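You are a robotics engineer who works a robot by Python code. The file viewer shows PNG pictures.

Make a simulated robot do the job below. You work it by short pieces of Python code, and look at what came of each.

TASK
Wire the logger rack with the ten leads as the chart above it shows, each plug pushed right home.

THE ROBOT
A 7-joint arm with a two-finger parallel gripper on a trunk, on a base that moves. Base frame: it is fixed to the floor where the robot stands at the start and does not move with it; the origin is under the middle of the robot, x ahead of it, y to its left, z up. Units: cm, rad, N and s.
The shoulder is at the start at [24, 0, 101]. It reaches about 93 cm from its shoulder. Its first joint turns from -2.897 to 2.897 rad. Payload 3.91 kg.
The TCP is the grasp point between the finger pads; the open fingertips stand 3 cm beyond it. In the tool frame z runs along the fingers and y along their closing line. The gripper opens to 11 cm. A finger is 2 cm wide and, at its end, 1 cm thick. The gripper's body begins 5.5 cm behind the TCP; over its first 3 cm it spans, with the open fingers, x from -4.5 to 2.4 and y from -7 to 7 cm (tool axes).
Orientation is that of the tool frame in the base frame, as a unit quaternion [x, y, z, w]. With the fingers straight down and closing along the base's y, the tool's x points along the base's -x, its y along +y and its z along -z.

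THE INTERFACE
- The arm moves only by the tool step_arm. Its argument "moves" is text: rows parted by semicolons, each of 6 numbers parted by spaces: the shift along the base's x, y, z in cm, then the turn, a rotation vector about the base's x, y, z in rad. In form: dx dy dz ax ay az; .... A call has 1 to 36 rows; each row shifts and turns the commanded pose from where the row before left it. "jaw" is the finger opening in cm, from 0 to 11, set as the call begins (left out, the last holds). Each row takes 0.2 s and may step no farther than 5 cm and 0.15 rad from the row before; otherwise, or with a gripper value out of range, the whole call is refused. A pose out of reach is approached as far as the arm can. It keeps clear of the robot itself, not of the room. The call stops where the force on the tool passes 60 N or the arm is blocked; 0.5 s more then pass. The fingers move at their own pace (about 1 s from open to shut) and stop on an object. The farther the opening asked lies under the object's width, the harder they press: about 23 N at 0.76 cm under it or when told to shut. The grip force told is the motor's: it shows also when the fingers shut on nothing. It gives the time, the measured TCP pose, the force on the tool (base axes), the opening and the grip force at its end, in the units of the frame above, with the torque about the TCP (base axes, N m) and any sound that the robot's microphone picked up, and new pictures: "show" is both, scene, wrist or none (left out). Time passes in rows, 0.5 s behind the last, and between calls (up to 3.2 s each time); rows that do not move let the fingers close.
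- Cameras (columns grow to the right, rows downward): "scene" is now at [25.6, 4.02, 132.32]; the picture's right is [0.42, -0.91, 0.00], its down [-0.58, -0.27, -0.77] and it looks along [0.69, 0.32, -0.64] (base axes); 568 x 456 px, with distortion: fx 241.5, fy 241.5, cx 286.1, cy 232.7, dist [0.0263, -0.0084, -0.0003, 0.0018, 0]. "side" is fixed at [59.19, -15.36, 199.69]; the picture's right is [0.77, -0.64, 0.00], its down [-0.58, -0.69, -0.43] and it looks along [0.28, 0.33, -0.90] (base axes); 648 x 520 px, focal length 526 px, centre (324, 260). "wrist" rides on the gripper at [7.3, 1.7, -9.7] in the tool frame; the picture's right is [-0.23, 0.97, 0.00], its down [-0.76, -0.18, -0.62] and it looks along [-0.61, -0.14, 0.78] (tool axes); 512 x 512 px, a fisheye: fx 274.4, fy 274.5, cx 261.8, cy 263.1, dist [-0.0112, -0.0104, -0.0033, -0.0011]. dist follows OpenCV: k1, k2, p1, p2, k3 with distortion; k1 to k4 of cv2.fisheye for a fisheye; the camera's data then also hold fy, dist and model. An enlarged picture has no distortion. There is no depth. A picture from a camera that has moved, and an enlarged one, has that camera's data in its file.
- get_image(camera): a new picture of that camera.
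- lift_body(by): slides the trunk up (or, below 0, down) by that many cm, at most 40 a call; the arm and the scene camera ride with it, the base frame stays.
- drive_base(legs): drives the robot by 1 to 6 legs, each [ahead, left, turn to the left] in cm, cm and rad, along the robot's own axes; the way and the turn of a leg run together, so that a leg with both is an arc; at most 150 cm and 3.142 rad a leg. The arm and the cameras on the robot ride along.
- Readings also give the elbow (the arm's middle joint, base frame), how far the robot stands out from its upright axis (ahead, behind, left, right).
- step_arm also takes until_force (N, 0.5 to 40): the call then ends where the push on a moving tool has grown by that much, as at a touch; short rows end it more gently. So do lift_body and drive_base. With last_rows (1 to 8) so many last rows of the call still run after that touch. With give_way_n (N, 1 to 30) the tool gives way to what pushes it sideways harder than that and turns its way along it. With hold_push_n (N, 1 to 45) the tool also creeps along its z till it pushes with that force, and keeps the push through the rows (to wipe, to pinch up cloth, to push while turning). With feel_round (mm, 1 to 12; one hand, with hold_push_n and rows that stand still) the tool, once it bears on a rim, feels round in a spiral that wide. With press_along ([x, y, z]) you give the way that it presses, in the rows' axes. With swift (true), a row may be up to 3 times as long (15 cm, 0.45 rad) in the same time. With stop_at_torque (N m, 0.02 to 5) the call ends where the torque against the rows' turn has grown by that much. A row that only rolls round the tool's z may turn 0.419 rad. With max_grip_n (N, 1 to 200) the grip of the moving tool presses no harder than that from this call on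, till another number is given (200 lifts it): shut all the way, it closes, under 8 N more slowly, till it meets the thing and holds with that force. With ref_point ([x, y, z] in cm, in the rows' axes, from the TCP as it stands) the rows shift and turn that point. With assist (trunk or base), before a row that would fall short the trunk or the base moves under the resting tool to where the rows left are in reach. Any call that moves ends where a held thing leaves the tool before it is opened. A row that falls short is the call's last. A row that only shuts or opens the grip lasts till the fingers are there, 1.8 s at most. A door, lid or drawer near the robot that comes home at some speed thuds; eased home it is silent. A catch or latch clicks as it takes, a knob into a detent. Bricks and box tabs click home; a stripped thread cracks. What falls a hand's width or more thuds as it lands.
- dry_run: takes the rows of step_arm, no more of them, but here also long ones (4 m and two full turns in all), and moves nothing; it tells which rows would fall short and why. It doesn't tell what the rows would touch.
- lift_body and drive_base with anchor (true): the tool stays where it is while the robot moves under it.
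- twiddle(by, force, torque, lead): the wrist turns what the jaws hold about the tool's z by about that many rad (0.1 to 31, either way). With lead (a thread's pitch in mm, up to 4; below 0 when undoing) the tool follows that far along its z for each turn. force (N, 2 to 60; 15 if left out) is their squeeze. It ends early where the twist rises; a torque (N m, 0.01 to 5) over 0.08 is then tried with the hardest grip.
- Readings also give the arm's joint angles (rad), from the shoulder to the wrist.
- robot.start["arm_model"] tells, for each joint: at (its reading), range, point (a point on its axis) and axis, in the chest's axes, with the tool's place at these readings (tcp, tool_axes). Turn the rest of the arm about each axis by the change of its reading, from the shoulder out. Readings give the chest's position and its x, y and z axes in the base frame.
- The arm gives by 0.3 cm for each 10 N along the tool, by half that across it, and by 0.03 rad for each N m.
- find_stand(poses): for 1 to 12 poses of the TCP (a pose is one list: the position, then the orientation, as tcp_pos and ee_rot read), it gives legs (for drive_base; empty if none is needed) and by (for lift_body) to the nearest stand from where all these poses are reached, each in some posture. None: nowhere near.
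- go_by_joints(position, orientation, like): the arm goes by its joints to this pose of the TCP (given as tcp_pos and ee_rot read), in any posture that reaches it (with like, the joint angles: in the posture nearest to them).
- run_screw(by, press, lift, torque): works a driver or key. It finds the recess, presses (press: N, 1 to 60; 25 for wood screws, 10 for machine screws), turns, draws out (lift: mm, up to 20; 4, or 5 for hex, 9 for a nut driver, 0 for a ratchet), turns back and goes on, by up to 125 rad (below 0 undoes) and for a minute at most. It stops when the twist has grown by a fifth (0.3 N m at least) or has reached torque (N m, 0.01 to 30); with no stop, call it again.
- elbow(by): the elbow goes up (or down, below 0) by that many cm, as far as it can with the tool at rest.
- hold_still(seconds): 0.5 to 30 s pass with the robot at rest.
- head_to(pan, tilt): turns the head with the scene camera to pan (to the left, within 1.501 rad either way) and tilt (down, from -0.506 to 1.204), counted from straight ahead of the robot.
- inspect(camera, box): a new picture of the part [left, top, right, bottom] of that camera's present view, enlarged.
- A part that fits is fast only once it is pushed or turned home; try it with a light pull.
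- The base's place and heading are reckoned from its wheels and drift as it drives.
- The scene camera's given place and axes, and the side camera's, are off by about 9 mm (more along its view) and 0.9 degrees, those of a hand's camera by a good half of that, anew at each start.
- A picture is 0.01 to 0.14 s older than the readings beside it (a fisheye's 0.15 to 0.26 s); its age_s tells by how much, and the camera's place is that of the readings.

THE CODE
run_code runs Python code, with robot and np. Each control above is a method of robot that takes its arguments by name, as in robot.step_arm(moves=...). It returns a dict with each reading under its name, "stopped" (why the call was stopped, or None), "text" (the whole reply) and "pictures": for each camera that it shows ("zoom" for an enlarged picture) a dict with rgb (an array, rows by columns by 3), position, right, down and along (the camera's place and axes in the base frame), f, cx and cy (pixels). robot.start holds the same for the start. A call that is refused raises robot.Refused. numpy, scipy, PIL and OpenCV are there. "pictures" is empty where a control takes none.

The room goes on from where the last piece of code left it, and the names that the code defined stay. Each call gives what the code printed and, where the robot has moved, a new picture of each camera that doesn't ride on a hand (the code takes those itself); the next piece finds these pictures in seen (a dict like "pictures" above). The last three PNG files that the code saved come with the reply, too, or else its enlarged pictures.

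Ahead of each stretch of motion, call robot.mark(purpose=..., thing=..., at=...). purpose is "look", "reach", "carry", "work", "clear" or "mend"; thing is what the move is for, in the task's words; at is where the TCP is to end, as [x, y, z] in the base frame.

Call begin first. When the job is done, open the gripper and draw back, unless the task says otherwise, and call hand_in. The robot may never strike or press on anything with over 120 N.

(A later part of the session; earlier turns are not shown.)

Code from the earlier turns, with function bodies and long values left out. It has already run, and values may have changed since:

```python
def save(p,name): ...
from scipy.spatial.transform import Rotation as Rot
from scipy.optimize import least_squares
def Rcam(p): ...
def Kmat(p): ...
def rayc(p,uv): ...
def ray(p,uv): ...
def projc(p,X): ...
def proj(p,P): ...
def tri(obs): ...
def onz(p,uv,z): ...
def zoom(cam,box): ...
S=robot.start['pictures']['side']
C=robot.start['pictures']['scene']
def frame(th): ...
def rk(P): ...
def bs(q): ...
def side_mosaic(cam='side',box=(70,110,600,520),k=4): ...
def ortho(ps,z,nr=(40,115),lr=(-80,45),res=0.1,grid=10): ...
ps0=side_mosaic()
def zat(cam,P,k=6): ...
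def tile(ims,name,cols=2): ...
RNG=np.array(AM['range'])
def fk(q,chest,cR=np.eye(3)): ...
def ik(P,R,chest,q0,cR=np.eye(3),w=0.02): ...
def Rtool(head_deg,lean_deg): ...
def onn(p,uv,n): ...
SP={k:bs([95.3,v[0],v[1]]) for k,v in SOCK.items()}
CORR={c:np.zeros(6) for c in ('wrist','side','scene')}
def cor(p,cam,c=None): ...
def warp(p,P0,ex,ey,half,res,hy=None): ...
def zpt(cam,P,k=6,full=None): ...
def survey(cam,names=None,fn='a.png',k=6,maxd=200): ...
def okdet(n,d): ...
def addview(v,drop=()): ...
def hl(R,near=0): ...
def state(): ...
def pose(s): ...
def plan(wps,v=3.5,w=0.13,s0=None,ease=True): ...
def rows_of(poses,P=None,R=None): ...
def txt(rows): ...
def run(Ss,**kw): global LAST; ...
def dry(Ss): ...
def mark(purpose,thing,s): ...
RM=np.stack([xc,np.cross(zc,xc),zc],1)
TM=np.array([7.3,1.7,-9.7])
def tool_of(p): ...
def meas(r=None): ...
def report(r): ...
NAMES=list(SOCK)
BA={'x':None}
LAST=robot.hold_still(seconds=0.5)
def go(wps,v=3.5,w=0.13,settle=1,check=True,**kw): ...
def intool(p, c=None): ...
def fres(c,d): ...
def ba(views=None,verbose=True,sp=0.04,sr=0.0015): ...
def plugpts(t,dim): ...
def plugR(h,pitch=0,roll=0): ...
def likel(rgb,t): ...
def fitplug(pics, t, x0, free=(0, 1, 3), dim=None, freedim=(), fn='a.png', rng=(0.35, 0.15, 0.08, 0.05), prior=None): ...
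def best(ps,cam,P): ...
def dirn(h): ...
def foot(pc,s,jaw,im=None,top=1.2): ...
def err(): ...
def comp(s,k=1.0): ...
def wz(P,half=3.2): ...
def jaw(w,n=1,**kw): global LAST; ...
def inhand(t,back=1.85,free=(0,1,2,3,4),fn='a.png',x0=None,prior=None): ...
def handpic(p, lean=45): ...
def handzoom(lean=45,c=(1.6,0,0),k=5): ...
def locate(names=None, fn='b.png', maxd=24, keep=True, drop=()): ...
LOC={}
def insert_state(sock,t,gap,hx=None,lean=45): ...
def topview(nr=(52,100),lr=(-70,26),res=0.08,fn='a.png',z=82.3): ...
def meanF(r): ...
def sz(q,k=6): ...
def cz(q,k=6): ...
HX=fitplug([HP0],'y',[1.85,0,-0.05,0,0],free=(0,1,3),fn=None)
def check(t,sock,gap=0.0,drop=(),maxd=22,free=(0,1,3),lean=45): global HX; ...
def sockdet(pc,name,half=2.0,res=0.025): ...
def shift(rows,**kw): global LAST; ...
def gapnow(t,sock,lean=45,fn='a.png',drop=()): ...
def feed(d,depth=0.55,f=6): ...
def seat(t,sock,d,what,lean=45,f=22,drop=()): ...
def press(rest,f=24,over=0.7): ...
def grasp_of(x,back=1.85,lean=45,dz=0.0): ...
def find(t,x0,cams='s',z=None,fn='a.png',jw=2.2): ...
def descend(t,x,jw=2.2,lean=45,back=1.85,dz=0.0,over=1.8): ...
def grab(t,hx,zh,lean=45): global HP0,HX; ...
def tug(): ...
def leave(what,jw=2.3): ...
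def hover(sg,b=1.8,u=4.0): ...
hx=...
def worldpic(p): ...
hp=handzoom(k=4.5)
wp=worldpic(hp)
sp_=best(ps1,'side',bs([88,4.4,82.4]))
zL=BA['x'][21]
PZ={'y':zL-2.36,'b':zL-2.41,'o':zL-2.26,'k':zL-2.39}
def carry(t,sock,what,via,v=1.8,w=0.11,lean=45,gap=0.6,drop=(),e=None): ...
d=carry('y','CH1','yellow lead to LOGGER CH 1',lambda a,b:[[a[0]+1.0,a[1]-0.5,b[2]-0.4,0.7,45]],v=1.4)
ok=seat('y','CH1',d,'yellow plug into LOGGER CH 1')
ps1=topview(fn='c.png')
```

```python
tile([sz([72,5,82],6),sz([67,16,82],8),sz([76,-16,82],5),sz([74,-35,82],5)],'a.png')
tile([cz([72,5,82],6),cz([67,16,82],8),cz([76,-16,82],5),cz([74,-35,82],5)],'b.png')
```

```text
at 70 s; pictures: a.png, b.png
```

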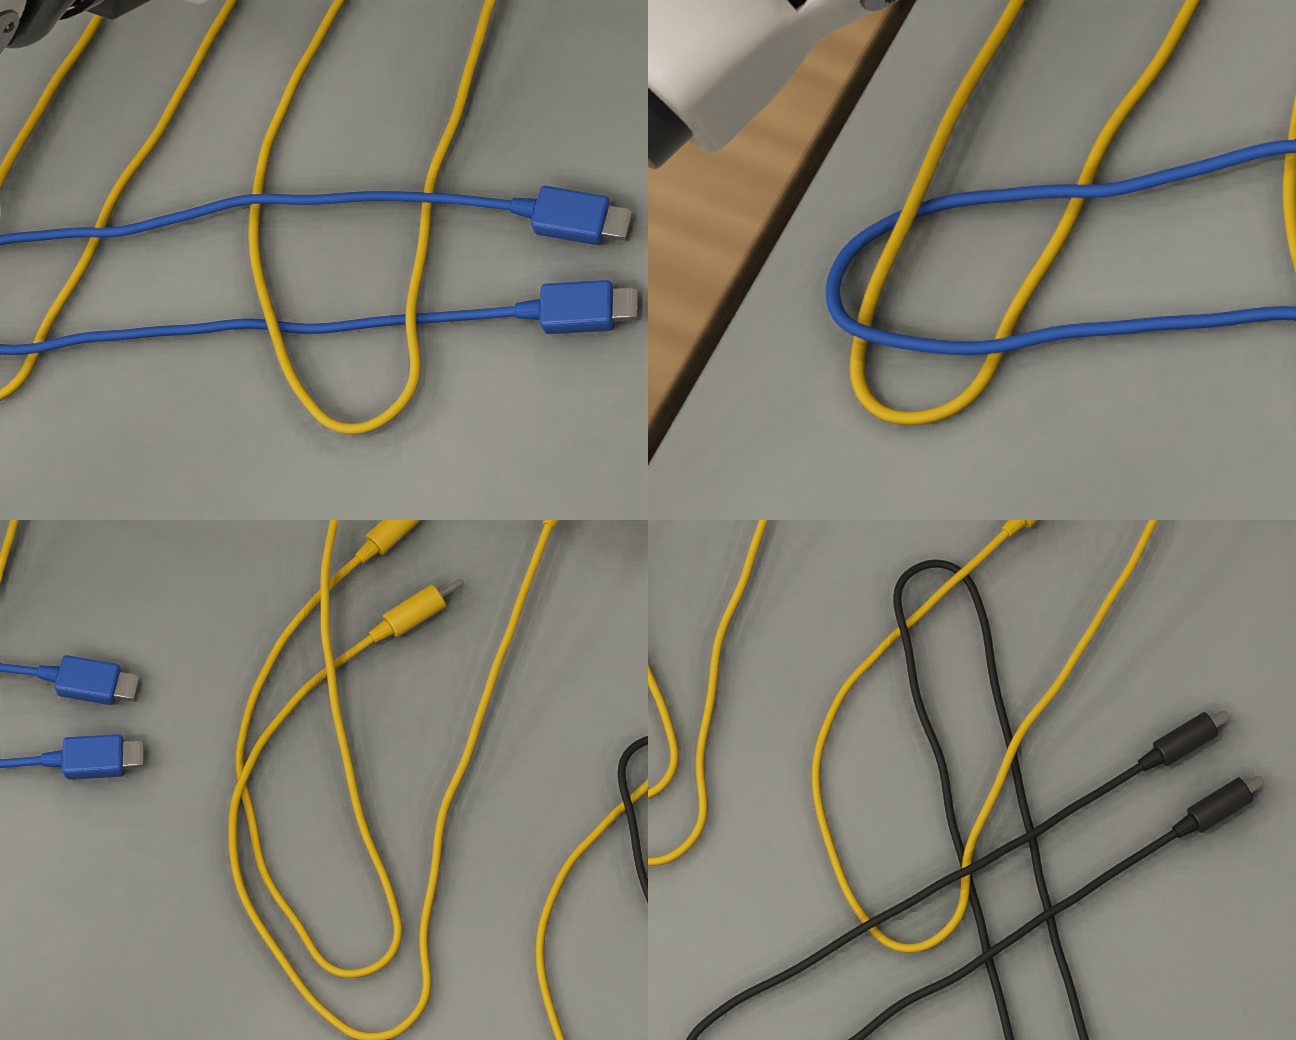

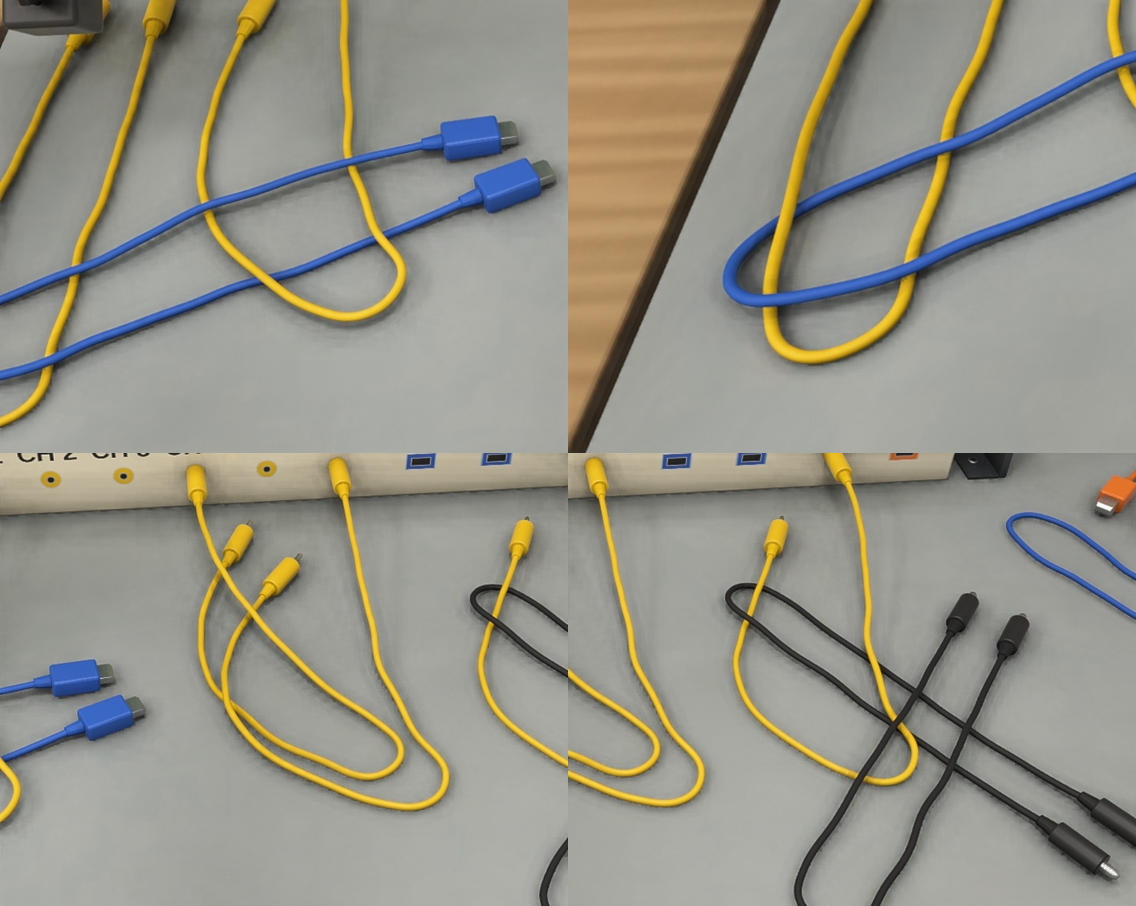

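```python
def crop(ps,c,half=7,res=0.03):
    return ortho([cor(p,'side') for p in ps],82.1,(c[0]-half,c[0]+half),(c[1]-half,c[1]+half),res,grid=0)
tile([crop(ps0,(72,5)),crop(ps0,(80,-32)),crop(ps0,(74,-18),9,0.0386),crop(ps1,(72,5)),crop(ps1,(80,-32)),crop(ps1,(74,-18),9,0.0386)],'a.png',3)
```

```text
at 70 s; pictures: a.png
```

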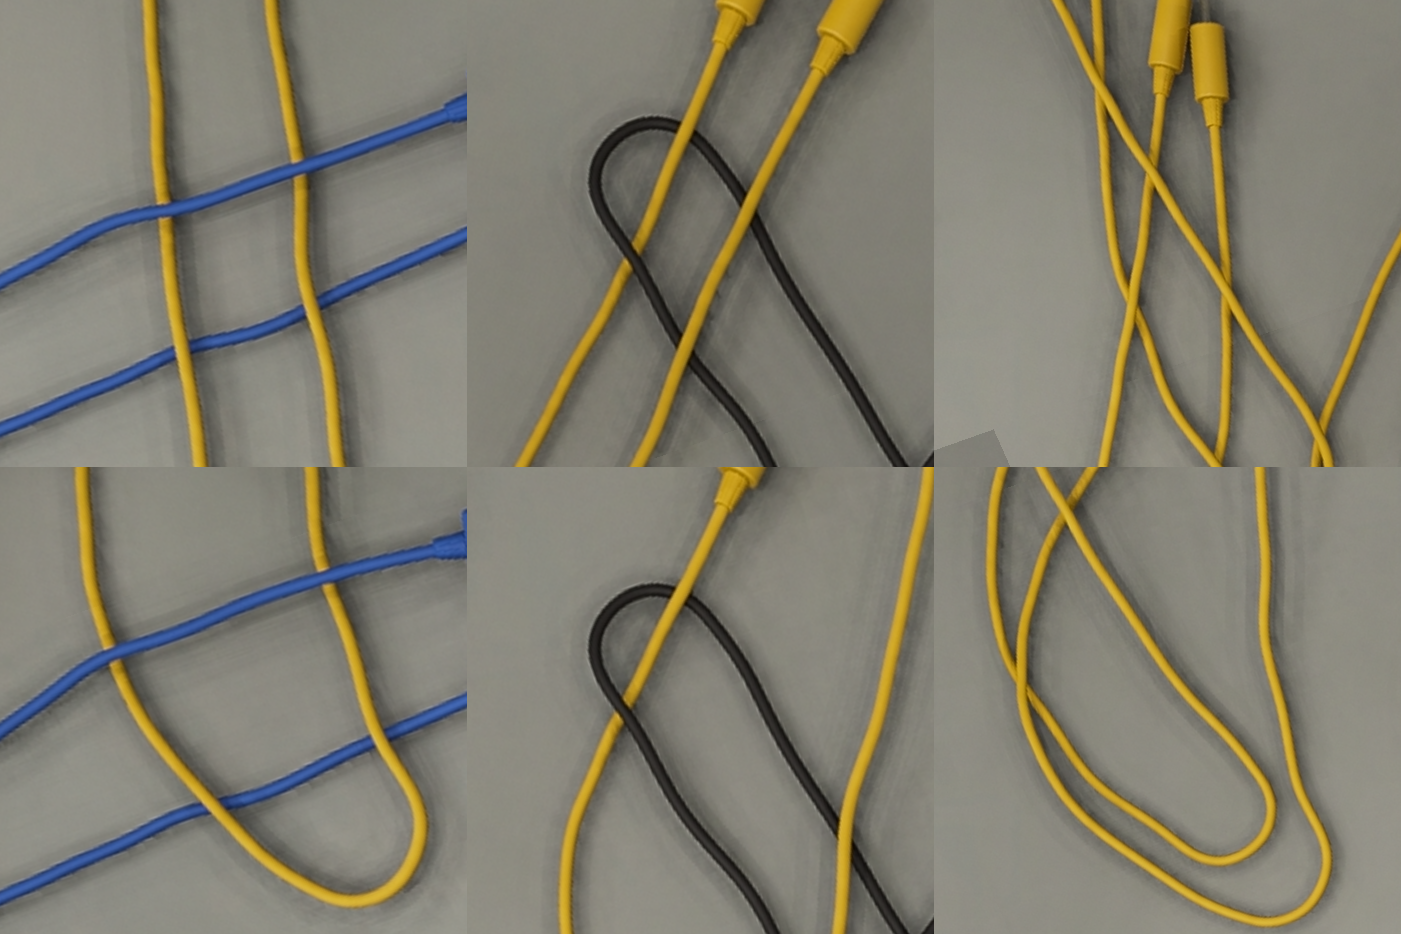

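```python
x1a=find('y',[89.56,16.9,PZ['y'],-9.5],'w',fn='b.png')
print('wood',rk(tri([(cor(S,'side'),(44,186)),(cor(C,'scene'),(70.5,230))])[0]))
mark('reach','fifth yellow lead, first plug',grasp_of(x1a))
hx=descend('y',x1a,over=2.2); locate(keep=False,fn=None)
```

```text
plug [89.56 16.82 82.53] h -10.1 pitch 0.0 roll 0.0 dim [1.32 2.8  1.32] n [16] med 0.001
wood [91.502 51.423 81.773]
t 71.8 G [87.77 17.11 82.57] h -10.1 lean 45.0 err [ 0.11  0.08 -0.15] [ 0.001 -0.001  0.001] F [-0.4  0.1  0.1] M [-0.01  0.02  0.  ] w 2.25 gf 0.1 elb [ 36.  20. 100.] q [-1.77  1.55  1.59  1.34  1.52  0.76  0.09] stop None
  > mean force: [-0.09, -0.21, -0.38]
plug [ 1.78  0.02 -0.13] h 0.8 pitch 0.0 roll 0.0 dim [1.32 2.8  1.32] n [85] med 0.005
located [ 87.8   17.18  82.6  -10.03  45.07] shift [0.03 0.07 0.03] {'DC': 0.003, 'CH2': 0.001}
at 72 s; pictures: scene, side, b.png, a.png
```

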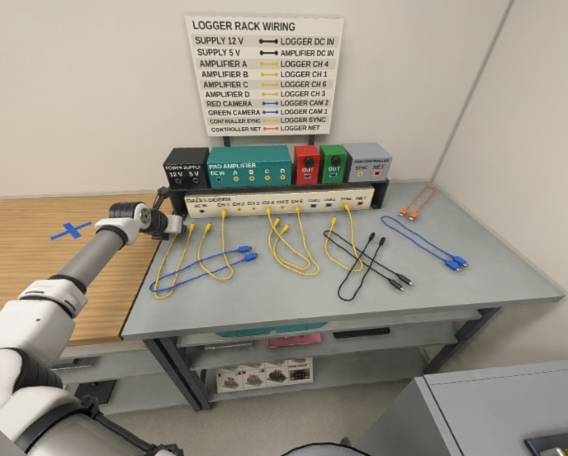

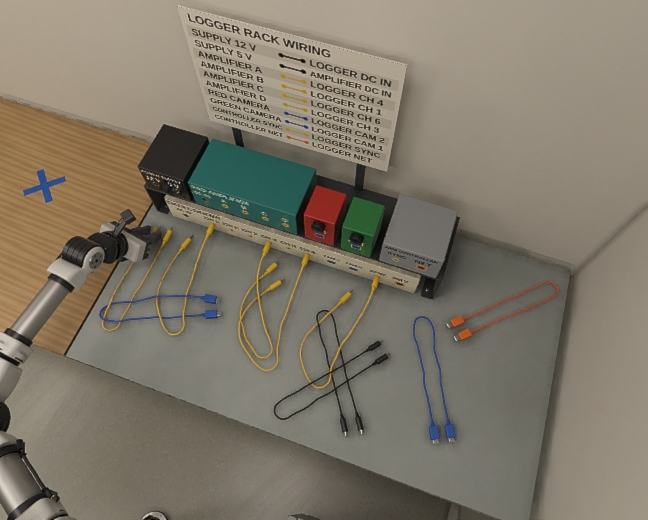

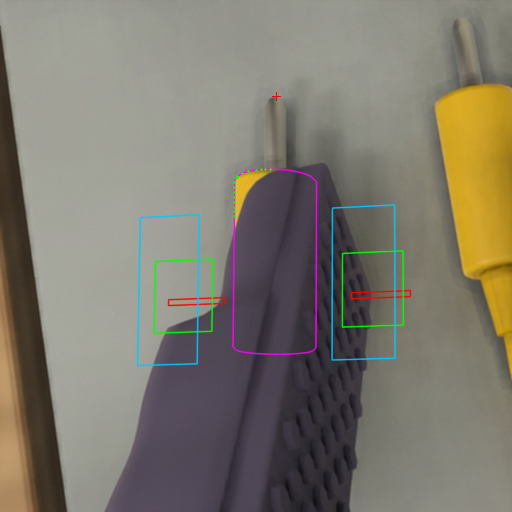

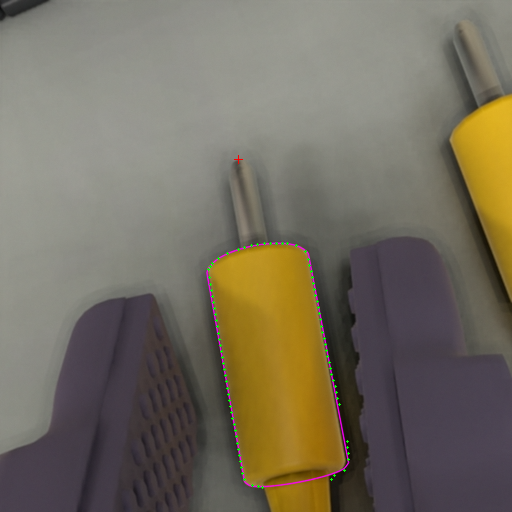

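```python
grab('y',hx,PZ['y']-LOC['s'][2])
mark('carry','yellow lead, drawn out of the blue loop, to LOGGER CH 3',[72,15,136,0,65])
go([[86.3,17.1,88,-9,47],[80,16.5,98,-5,53],[75,16,107,-2,58],[73,15.5,117,0,62]],v=3.0,settle=1)
tile([cz([72,12,88],3),sz([72,12,84],3)],'a.png')
```

```text
t 72.6 G [87.75 17.09 82.61] h -10.1 lean 45.1 err [ 0.09  0.06 -0.11] [ 0.001 -0.001  0.001] F [0.  0.  0.6] M [-0.02 -0.03  0.03] w 1.18 gf 22.7 elb [ 36.  20. 100.] q [-1.77  1.55  1.59  1.34  1.52  0.76  0.09] stop None
  > mean force: [-0.12, -0.29, 0.51]
plug [ 1.78  0.04 -0.07] h 1.8 pitch 0.0 roll 0.0 dim [1.32 2.8  1.32] n [50] med 0.005
t 75.5 G [ 77.26  16.17 102.06] h -3.5 lean 55.6 err [0. 0. 0.] [0. 0. 0.] F [-0.4 -0.3 -0.7] M [ 0.02  0.01 -0.01] w 1.18 gf 23.2 elb [ 26.  23. 102.] q [-2.06  1.56  1.18  1.8   1.72  1.   -0.25] stop stopped in row 10: the arm was blocked (upper arm on the robot's body); the commanded pose is now the measured one
  > the upper arm leant on something, up to 33 N
  > stops so far: 1
  > stopped in row 10: the arm was blocked (upper arm on the robot's body); the commanded pose is now the measured one
at 76 s; pictures: scene, side, a.png
```

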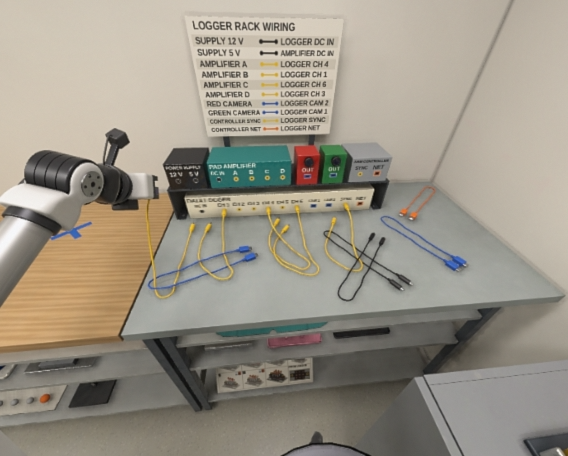

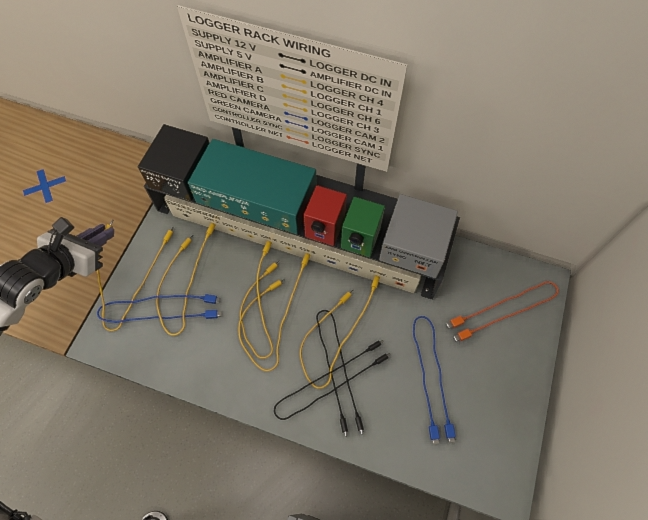

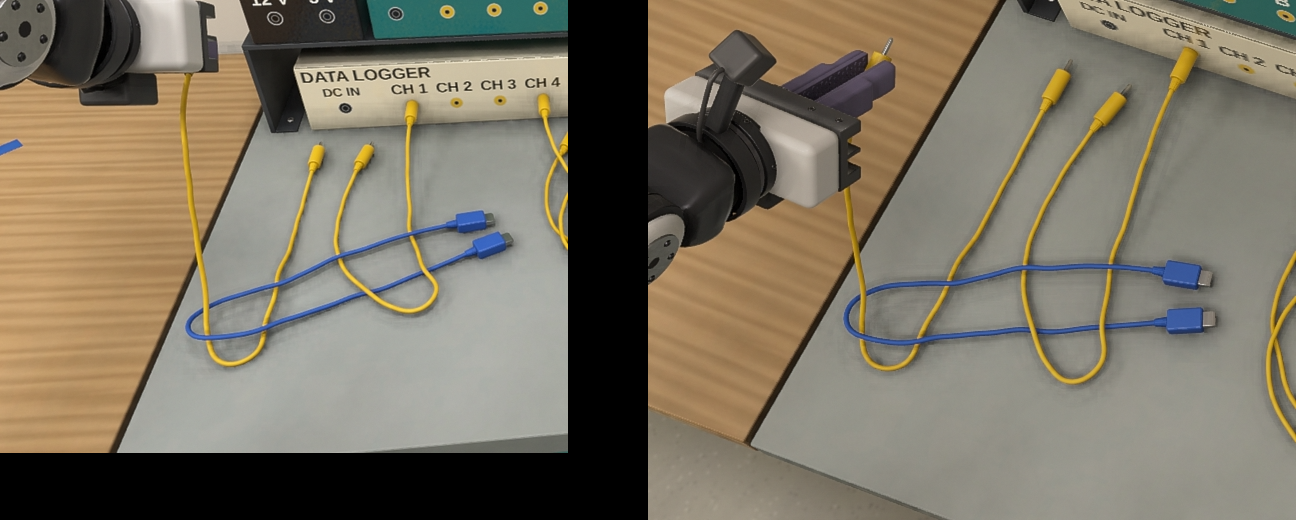

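```python
print(LAST['text'])
def chestpose(r=None):
    r=r or LAST; return np.array(r['chest position'],float),np.array(r['chest axes'],float).T
def simq(Ss,q=None,ch=None,show=True):
    q=np.array(LAST['joint angles'] if q is None else q,float); c,cR=ch or chestpose(); out=[]
    for s in Ss:
        P,R=pose(s)
        for it in range(12):
            p,r,pts,axs=fk(q,c,cR); e=np.r_[P-p,30*Rot.from_matrix(R@r.T).as_rotvec()]
            if np.linalg.norm(e)<0.02: break
            J=np.vstack([np.cross(axs,p-pts).T,30*axs.T]); free=np.ones(7)
            for _ in range(3):
                Jf=J*free; dq=Jf.T@np.linalg.solve(Jf@Jf.T+0.5*np.eye(6),e); bad=((q+dq<RNG[:,0])|(q+dq>RNG[:,1]))&(free>0)
                if not bad.any(): break
                free[bad]=0
            q=np.clip(q+dq,RNG[:,0],RNG[:,1])
        out.append(np.r_[q,rk(pts[3]),np.linalg.norm(e)])
    out=np.array(out)
    if show: print('sim end q',out[-1,:7].round(2),'elbow',out[-1,7:10].round(0),'| min q1 %.2f max q4 %.2f min elbow z %.0f max|q5| %.2f max|q6| %.2f max|q7| %.2f max err %.2f'%(out[:,0].min(),out[:,3].max(),out[:,9].min(),*np.abs(out[:,4:7]).max(0),out[:,10].max()))
    return out
o=simq(plan([[86.3,17.1,88,-9,47],[80,16.5,98,-5,53],[77.26,16.17,102.06,-3.5,55.6]],s0=[87.75,17.09,82.61,-10,45]),q=[-1.77,1.55,1.59,1.34,1.52,0.76,0.09])
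for h,a in((45,50),(60,50),(75,50),(60,35),(80,35)):
    print(h,a); o=simq(plan([[74,18,108,h*.6,52],[70,20,118,h,a],[69,20,136,h,a]]))
c,cR=chestpose()
print('with the trunk 15 up')
for h,a in((45,50),(60,50),(75,50),(60,35)):
    print(h,a); o=simq(plan([[73,18,123,h*.6,52],[69,20,136,h,a]],s0=state()+[0,0,15,0,0]),ch=(c+[0,0,15],cR))
```

```text
t: 75.5
tcp_pos: [56.36, 52.7, 104.03]
ee_rot: [0.86, 0.21, 0.452, -0.109]
contact_force: [-0.2, -0.5, -0.7]
moment: [0.01, 0.02, -0.01]
width: 1.18
grasp_force: 23.2
joint angles: [-2.059, 1.557, 1.185, 1.796, 1.716, 1.004, -0.253]
elbow: [10.14, 33.25, 102.14]
joints allow a turn about the tool's z of: [0.0, -2.793]
the upper arm leant on something, up to 33 N
trunk travel left (down, up): [-52.8, 15.5]
robot x, y, heading: [-0.29, -0.18, 0.002]
stands out: [59.8, 34.0, 56.3, 34.0]
chest position: [14.02, -0.1, 101.3]
chest axes: [[1.0, 0.0, 0.0], [0.0, 1.0, 0.0], [0.0, 0.0, 1.0]]
head pan, tilt: [0.438, 0.696]
stops so far: 1
stopped in row 10: the arm was blocked (upper arm on the robot's body); the commanded pose is now the measured one
sim end q [-2.13  1.79  1.37  1.8   1.54  0.76 -0.27] elbow [ 23.  23. 110.] | min q1 -2.13 max q4 1.80 min elbow z 101 max|q5| 1.54 max|q6| 0.78 max|q7| 0.27 max err 0.02
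45 50
sim end q [-1.69  2.16  0.82  1.11  2.01  1.86 -0.67] elbow [ 35.  13. 123.] | min q1 -2.07 max q4 1.87 min elbow z 103 max|q5| 2.01 max|q6| 1.86 max|q7| 1.08 max err 0.00
60 50
sim end q [-1.55  2.16  0.85  1.02  2.26  2.   -0.79] elbow [ 38.  10. 123.] | min q1 -2.07 max q4 1.89 min elbow z 103 max|q5| 2.26 max|q6| 2.00 max|q7| 1.29 max err 0.01
75 50
sim end q [-1.41  2.15  0.91  0.87  2.49  2.   -0.86] elbow [ 41.   8. 123.] | min q1 -2.07 max q4 1.90 min elbow z 103 max|q5| 2.49 max|q6| 2.00 max|q7| 1.46 max err 3.56
60 35
sim end q [-1.57  2.16  0.88  0.9   2.07  1.94 -0.78] elbow [ 38.  11. 123.] | min q1 -2.07 max q4 1.90 min elbow z 103 max|q5| 2.07 max|q6| 1.94 max|q7| 1.18 max err 5.49
80 35
sim end q [-1.19  2.15  0.78  0.45  2.69  1.96 -0.8 ] elbow [ 45.   3. 123.] | min q1 -2.07 max q4 1.91 min elbow z 103 max|q5| 2.69 max|q6| 1.96 max|q7| 1.43 max err 8.32
with the trunk 15 up
45 50
sim end q [-2.02  2.06  1.05  1.64  1.79  1.58 -1.02] elbow [ 26.  18. 135.] | min q1 -2.08 max q4 1.90 min elbow z 118 max|q5| 1.93 max|q6| 1.58 max|q7| 1.03 max err 0.00
60 50
sim end q [-1.92  2.12  1.13  1.58  1.86  1.75 -1.23] elbow [ 29.  16. 136.] | min q1 -2.08 max q4 1.91 min elbow z 118 max|q5| 2.00 max|q6| 1.75 max|q7| 1.23 max err 0.00
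75 50
sim end q [-1.79  2.16  1.23  1.46  1.92  1.91 -1.4 ] elbow [ 33.  14. 137.] | min q1 -2.07 max q4 1.92 min elbow z 118 max|q5| 2.05 max|q6| 1.91 max|q7| 1.40 max err 0.00
60 35
sim end q [-1.82  2.13  1.14  1.32  1.69  1.85 -1.1 ] elbow [ 32.  15. 137.] | min q1 -2.08 max q4 1.92 min elbow z 118 max|q5| 2.01 max|q6| 1.85 max|q7| 1.16 max err 0.00
at 76 s; pictures: none, as the robot has not moved
```

```python
_go=go
def go(wps,v=3.5,w=0.13,settle=1,q1min=-1.88,zmin=92,**kw):
    o=simq(plan(wps,v,w),show=False)
    if o[:,0].min()<q1min or o[:,9].min()<zmin or o[:,10].max()>0.5:
        simq(plan(wps,v,w)); raise RuntimeError('posture check failed')
    return _go(wps,v,w,settle,**kw)
wp=[[76.5,16.6,104,14,54],[73,18,111,36,51],[71,19,119,48,50]]
o=simq(plan(wp,3.0)); print(o[:,0].round(2))
if o[:,0].min()>-2.06 and o[-1,0]>-1.9:
    mark('mend','yellow lead, arm turned clear of the body',wp[-1])
    go(wp,v=3.0,settle=1,q1min=-2.06)
    tile([cz([72,12,88],3),sz([72,12,84],3)],'a.png')
```

```text
sim end q [-1.95  2.05  1.1   1.64  1.84  1.61 -1.11] elbow [ 29.  18. 119.] | min q1 -2.06 max q4 1.87 min elbow z 103 max|q5| 1.96 max|q6| 1.61 max|q7| 1.11 max err 0.02
[-2.06 -2.06 -2.05 -2.03 -2.02 -2.01 -1.99 -1.97 -1.96 -1.95]
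at 76 s; pictures: none, as the robot has not moved
```

```python
mark('mend','yellow lead, base turned so that the arm clears the body',state())
LAST=robot.drive_base(legs=[[0,0,0.45]],anchor=True); report(LAST); print(LAST['text'])
```

```text
t 79.6 G [ 77.42  16.35 102.08] h -3.2 lean 55.6 err [0.16 0.17 0.02] [0.001 0.    0.005] F [-0.4  0.6 -0.3] M [0.   0.   0.01] w 1.17 gf 23.3 elb [ 28.  34. 106.] q [-1.64  1.65  1.22  2.09  1.84  1.   -0.62] stop None
  > the upper arm leant on something, up to 21 N
  > stops so far: 1
t: 79.6
tcp_pos: [56.39, 53.0, 104.09]
ee_rot: [0.859, 0.213, 0.452, -0.112]
contact_force: [-0.7, 0.3, -0.3]
moment: [0.0, 0.0, 0.01]
width: 1.17
grasp_force: 23.3
joint angles: [-1.641, 1.653, 1.22, 2.086, 1.836, 0.998, -0.618]
elbow: [6.45, 43.22, 105.55]
the upper arm leant on something, up to 21 N
trunk travel left (down, up): [-52.9, 15.4]
robot x, y, heading: [-0.13, -0.15, 0.45]
stands out: [76.8, 34.0, 42.7, 34.0]
chest position: [12.77, 6.15, 101.32]
chest axes: [[0.9005, 0.4349, 0.0], [-0.4349, 0.9005, 0.0], [0.0, 0.0, 1.0]]
head pan, tilt: [0.438, 0.696]
stops so far: 1
at 80 s; pictures: scene, side
```

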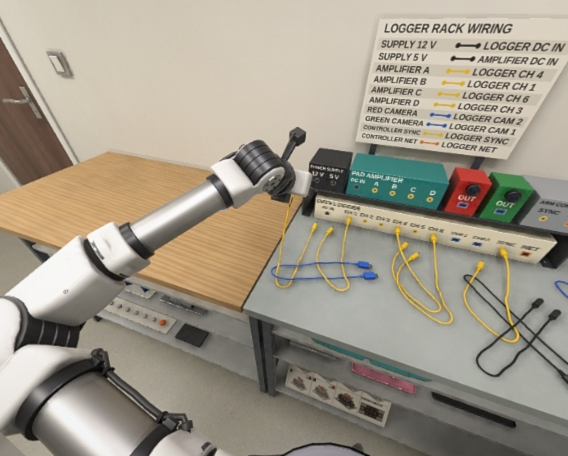

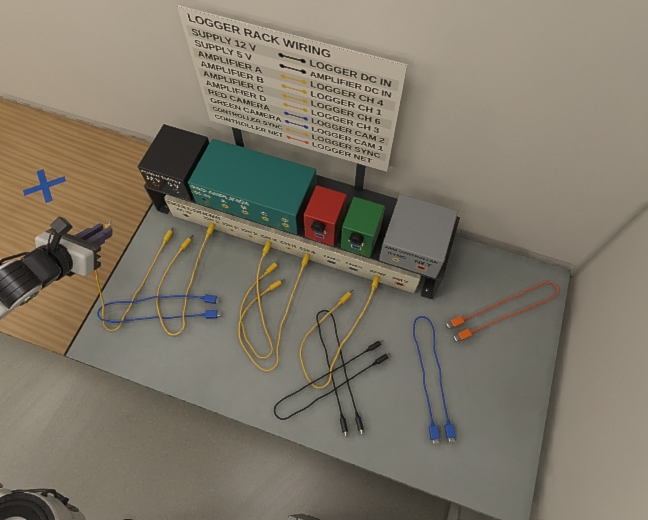

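```python
SIDEP=cor(S,'side')
def reregister(vs,apply=True):
    # rigid floor-plane drift of the odometry frame: world points move by it
    c0=np.mean([SP[n] for n in NAMES],0)
    def T(y,P): return (P-c0)@Rot.from_rotvec([0,0,y[2]]).as_matrix().T+c0+[y[0],y[1],y[3]]
    def f(y):
        out=[]
        for v in vs:
            pc=cor(v['pose'],v['cam'])
            for n,d in v['det'].items():
                X=(T(y,SP[n])-pc['position'])@Rcam(pc); out.append(np.cross(X,d['ray'])/(0.02+0.0006*np.linalg.norm(X)))
        return np.r_[np.ravel(out),y[:2]/2,y[2]/0.03,y[3]/0.05]
    s=least_squares(f,np.zeros(4),loss='soft_l1'); y=s.x; print('drift',rk([y[0],y[1],y[3]]).round(2),'yaw deg %.2f'%np.degrees(y[2]),'res',np.abs(s.fun).mean().round(2))
    if apply:
        pc=cor(S,'side'); pos=T(y,pc['position']); R=Rot.from_rotvec([0,0,y[2]]).as_matrix()@Rcam(pc); U,_,Vt=np.linalg.svd(Rcam(S)); R0=U@Vt
        CORR['side']=np.r_[R0.T@(pos-S['position']),Rot.from_matrix(R0.T@R).as_rotvec()]
        new={n:T(y,SP[n]) for n in NAMES}; SP.update(new); BA['x'][18]+=y[2]
    return y
def clean(v): v['det']={n:d for n,d in v['det'].items() if okdet(n,d)}; print(v['cam'],list(v['det'])); return v
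vs=clean(survey('scene',fn='a.png')); vw=clean(survey('wrist',fn='b.png',maxd=50))
reregister([vs],False); reregister([vw],False)
print(robot.get_image(camera='side')['pictures']['side']['position'],S['position'])
for h,a in((0,55),(15,55),(30,55)):
    print(h); o=simq(plan([[75,16.5,108,h*.5,55],[73,16.5,118,h,a],[72,16.5,136,h,a+5]]))
```

```text
scene ['12V', '5V', 'ADC', 'A', 'B', 'C', 'D', 'RED', 'GREEN', 'SYNCU', 'DC', 'CH2', 'CH3', 'CH5', 'CAM1', 'CAM2', 'NETL']
wrist ['12V', '5V', 'ADC', 'A', 'B', 'C', 'D', 'DC', 'CH2', 'CH3']
drift [-0.17 -0.2   0.  ] yaw deg -0.11 res 0.08
drift [ 0.07 -0.36  0.01] yaw deg -0.27 res 0.19
[ 59.19 -15.36 199.69] [ 59.19 -15.36 199.69]
0
sim end q [-1.56  2.11  0.73  1.49  1.37  1.36 -0.4 ] elbow [ 29.  27. 122.] | min q1 -1.68 max q4 2.10 min elbow z 106 max|q5| 1.81 max|q6| 1.36 max|q7| 0.66 max err 0.01
15
sim end q [-1.52  2.16  0.74  1.54  1.57  1.48 -0.67] elbow [ 30.  26. 124.] | min q1 -1.65 max q4 2.11 min elbow z 107 max|q5| 1.84 max|q6| 1.48 max|q7| 0.91 max err 0.01
30
sim end q [-1.36  2.16  0.75  1.54  1.83  1.73 -0.87] elbow [ 35.  24. 124.] | min q1 -1.65 max q4 2.13 min elbow z 106 max|q5| 1.90 max|q6| 1.73 max|q7| 1.19 max err 0.00
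at 80 s; pictures: a.png, b.png
```

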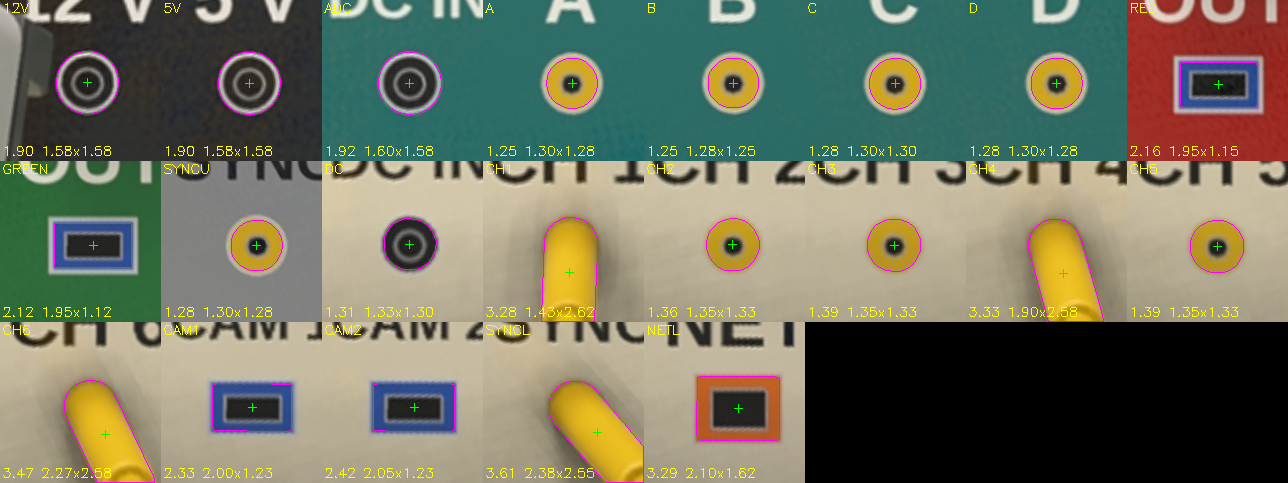

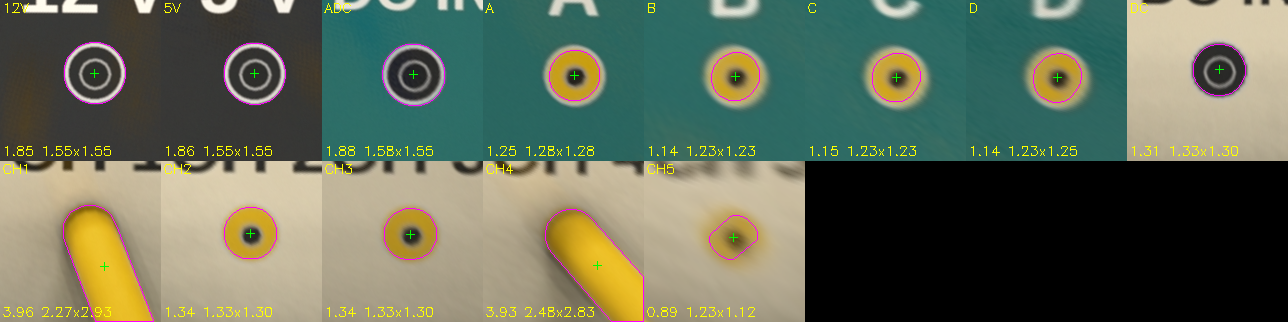

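```python
reregister([vs,vw])
mark('carry','yellow lead, drawn out of the blue loop, to LOGGER CH 3',[72,16,136,15,60])
go([[74.5,16.3,109,5,55],[73,16,120,12,57]],v=2.6,settle=1)
tile([cz([72,12,92],3),sz([72,12,84],3)],'a.png')
```

```text
drift [ 0.02 -0.31 -0.02] yaw deg -0.34 res 0.77
t 82.0 G [ 72.95  16.18 120.13] h 12.1 lean 57.1 err [-0.05  0.17  0.13] [-0.    -0.001  0.001] F [ 0.   0.  -0.1] M [ 0.03 -0.02 -0.02] w 1.17 gf 23.1 elb [ 28.  30. 116.] q [-1.61  1.92  0.89  1.95  1.69  1.34 -0.83] stop None
  > stops so far: 1
at 82 s; pictures: scene, side, a.png
```

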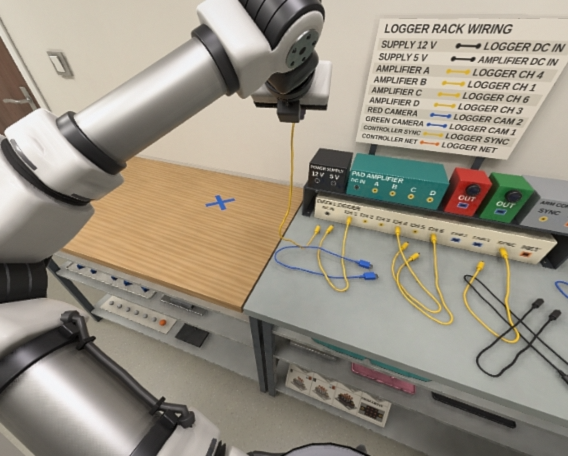

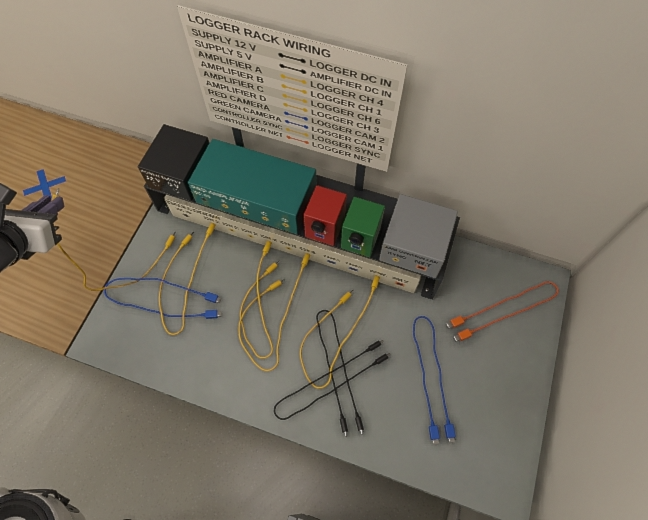

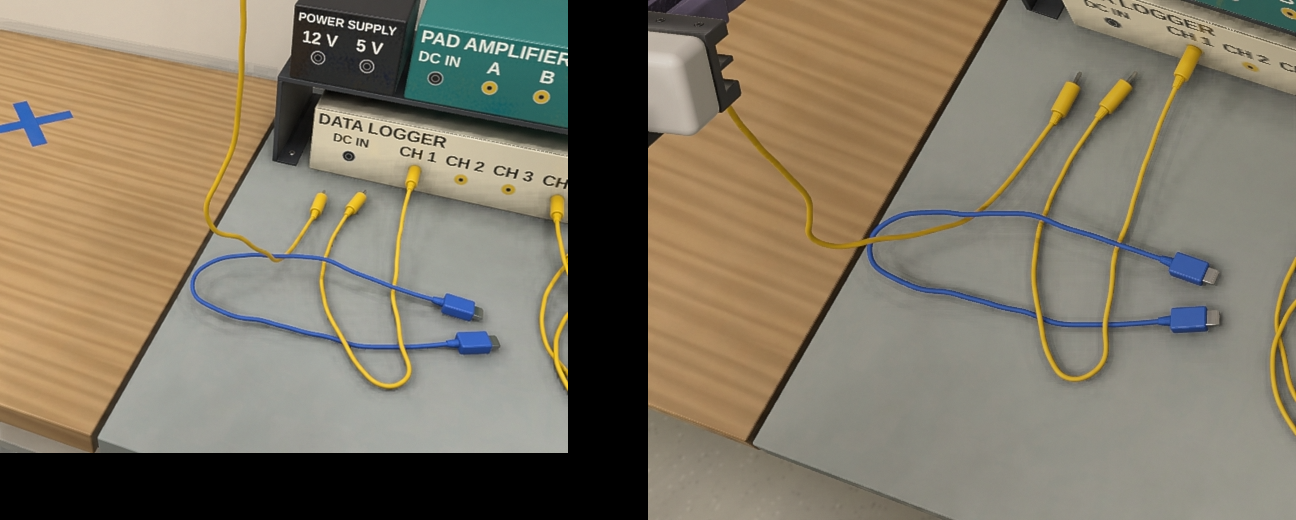

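```python
go([[70.5,15.5,131,15,60]],v=1.6,settle=1)
tile([cz([74,12,90],3.5),sz([74,12,86],3.5)],'a.png')
```

```text
t 84.6 G [ 70.67  15.62 131.19] h 15.4 lean 59.9 err [0.17 0.1  0.19] [0.002 0.002 0.007] F [-0.  -0.6 -1.1] M [ 0.01 -0.04  0.02] w 1.1 gf 23.7 elb [ 33.  29. 117.] q [-1.42  1.96  0.65  1.74  1.76  1.65 -0.76] stop None
  > stops so far: 1
at 85 s; pictures: scene, side, a.png
```

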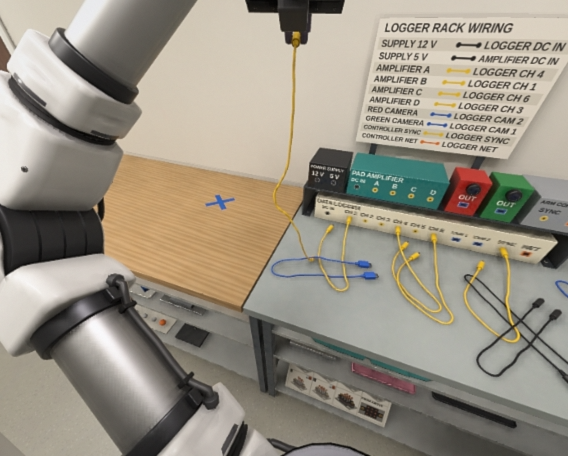

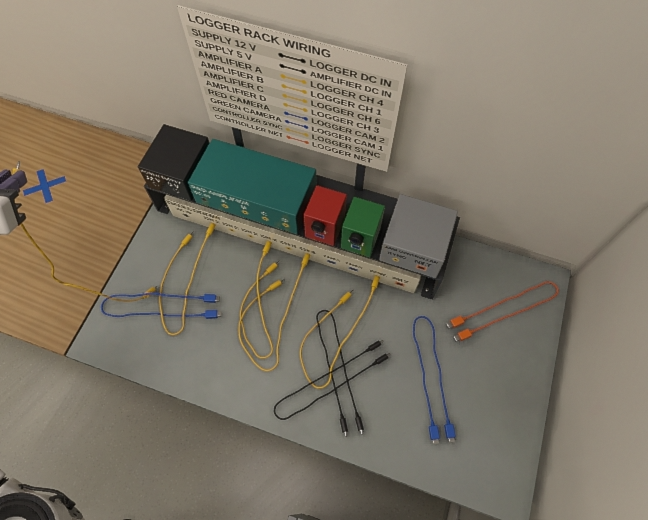

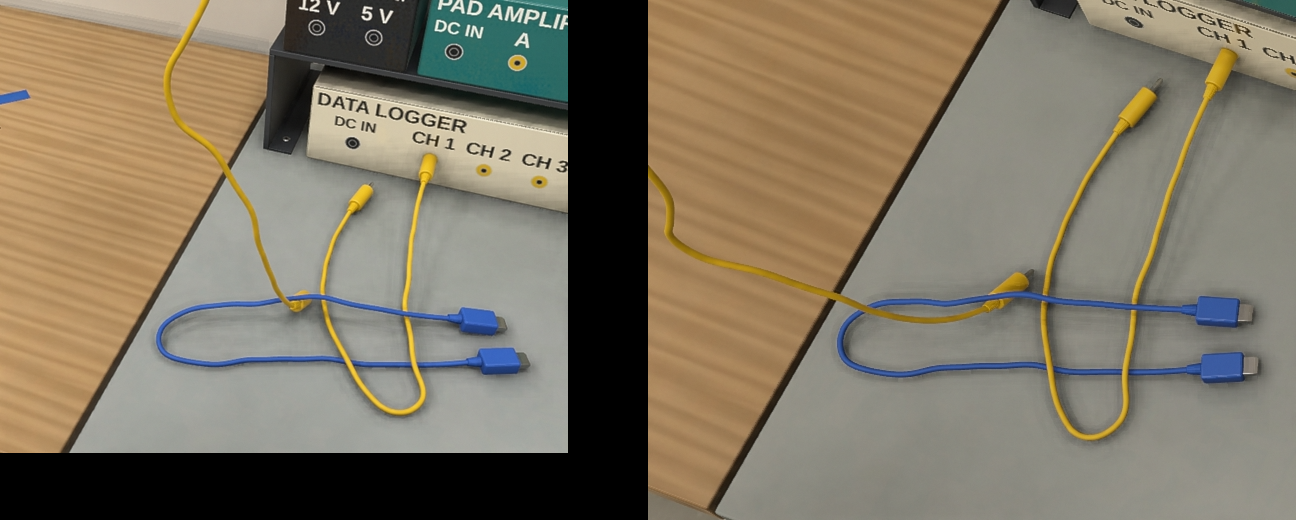

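```python
go([[70,16.5,136,18,61],[71,20,140.5,22,62]],v=1.5,settle=2)
tile([cz([72,16,92],3),sz([72,18,88],3)],'a.png')
```

```text
t 87.4 G [ 71.08  20.11 140.45] h 22.1 lean 62.3 err [ 0.07  0.1  -0.06] [-0.    -0.005  0.002] F [-0.3  0.2 -0.4] M [-0.01  0.01  0.01] w 1.1 gf 23.2 elb [ 37.  25. 121.] q [-1.25  2.07  0.56  1.4   1.97  1.78 -0.59] stop None
  > mean force: [-0.11, 0.14, -0.2]
  > stops so far: 1
at 90 s; pictures: scene, side, a.png
```

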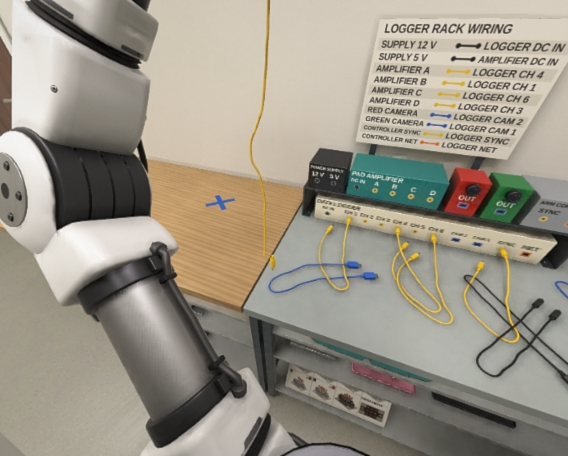

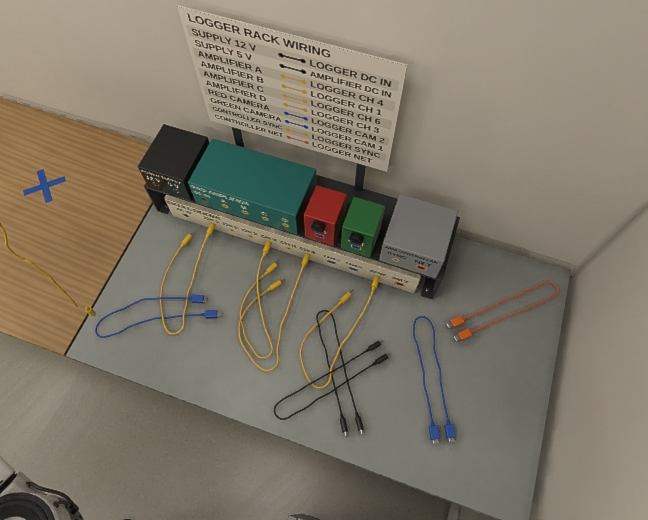

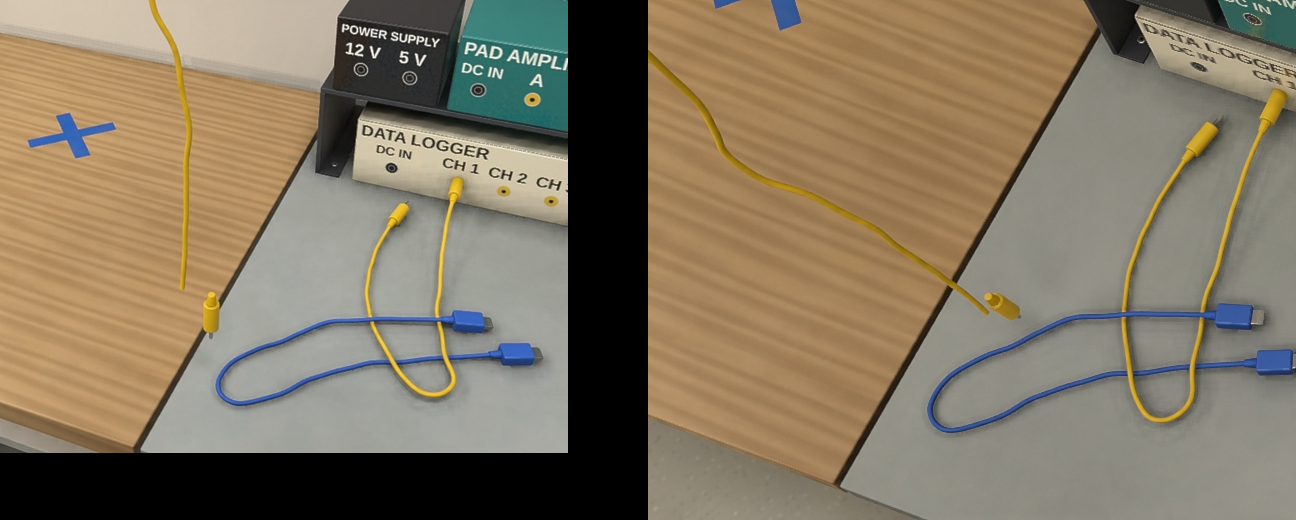

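```python
a=cz([68,19,88],5); b=sz([68,19,88],5); tile([a,b],'a.png')
```

```text
at 95 s; pictures: a.png
```

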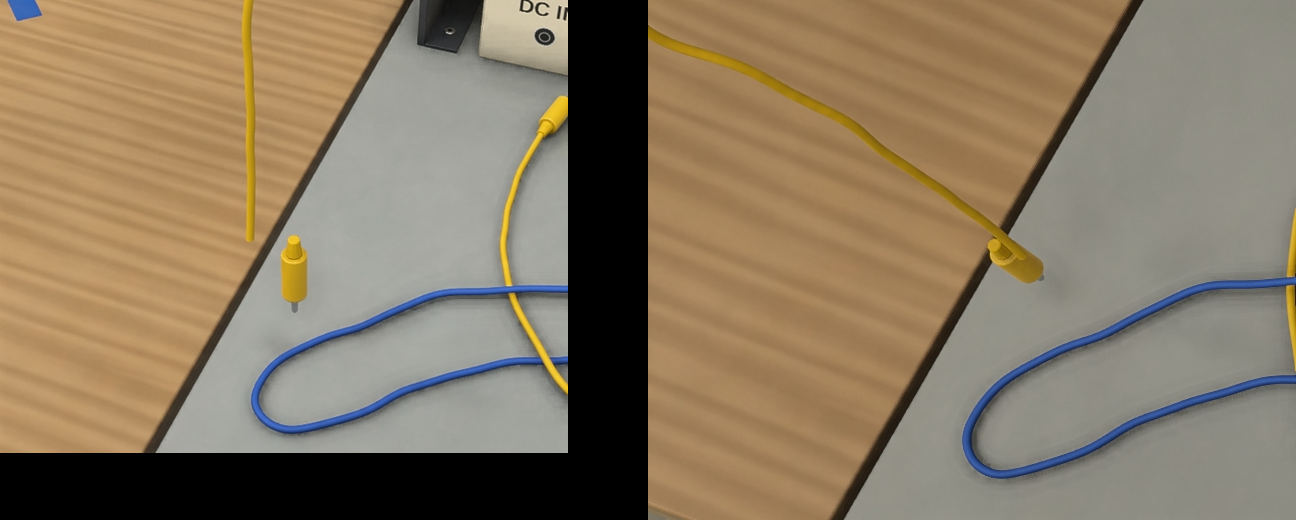

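```python
s=insert_state('CH3','y',0.8,hx=np.r_[HX[:3],0.3,0,0]); print(s)
wp1=[[76,33,140,38,69],[78.5,40.5,138,45,72],[79,38.5,132.5,42,70],[81,21,113,25,60]]
wp2=[[84,3,96,8,49],[87,-5.5,87,1,45],s]
simq(plan(wp1+wp2,2.8))
mark('carry','yellow lead to LOGGER CH 3',s)
go(wp1,v=2.8,settle=0)
ps1=topview(lr=(-20,50),nr=(52,100),fn='a.png')
```

```text
[90.531 -7.16  84.938 -0.74  45.   ]
sim end q [-0.86  1.33  1.36  1.77  2.4   1.34 -0.94] elbow [52. 20. 93.] | min q1 -1.34 max q4 2.01 min elbow z 93 max|q5| 2.40 max|q6| 1.76 max|q7| 0.99 max err 0.01
t 100.2 G [ 81.08  21.22 113.13] h 25.2 lean 60.2 err [0.07 0.21 0.13] [-0.001 -0.005  0.004] F [ 0.3  0.4 -0.9] M [-0.01 -0.    0.01] w 1.1 gf 23.1 elb [ 39.  30. 104.] q [-1.3   1.6   0.94  1.88  2.26  1.58 -0.89] stop None
  > stops so far: 1
at 102 s; pictures: scene, side, a.png
```

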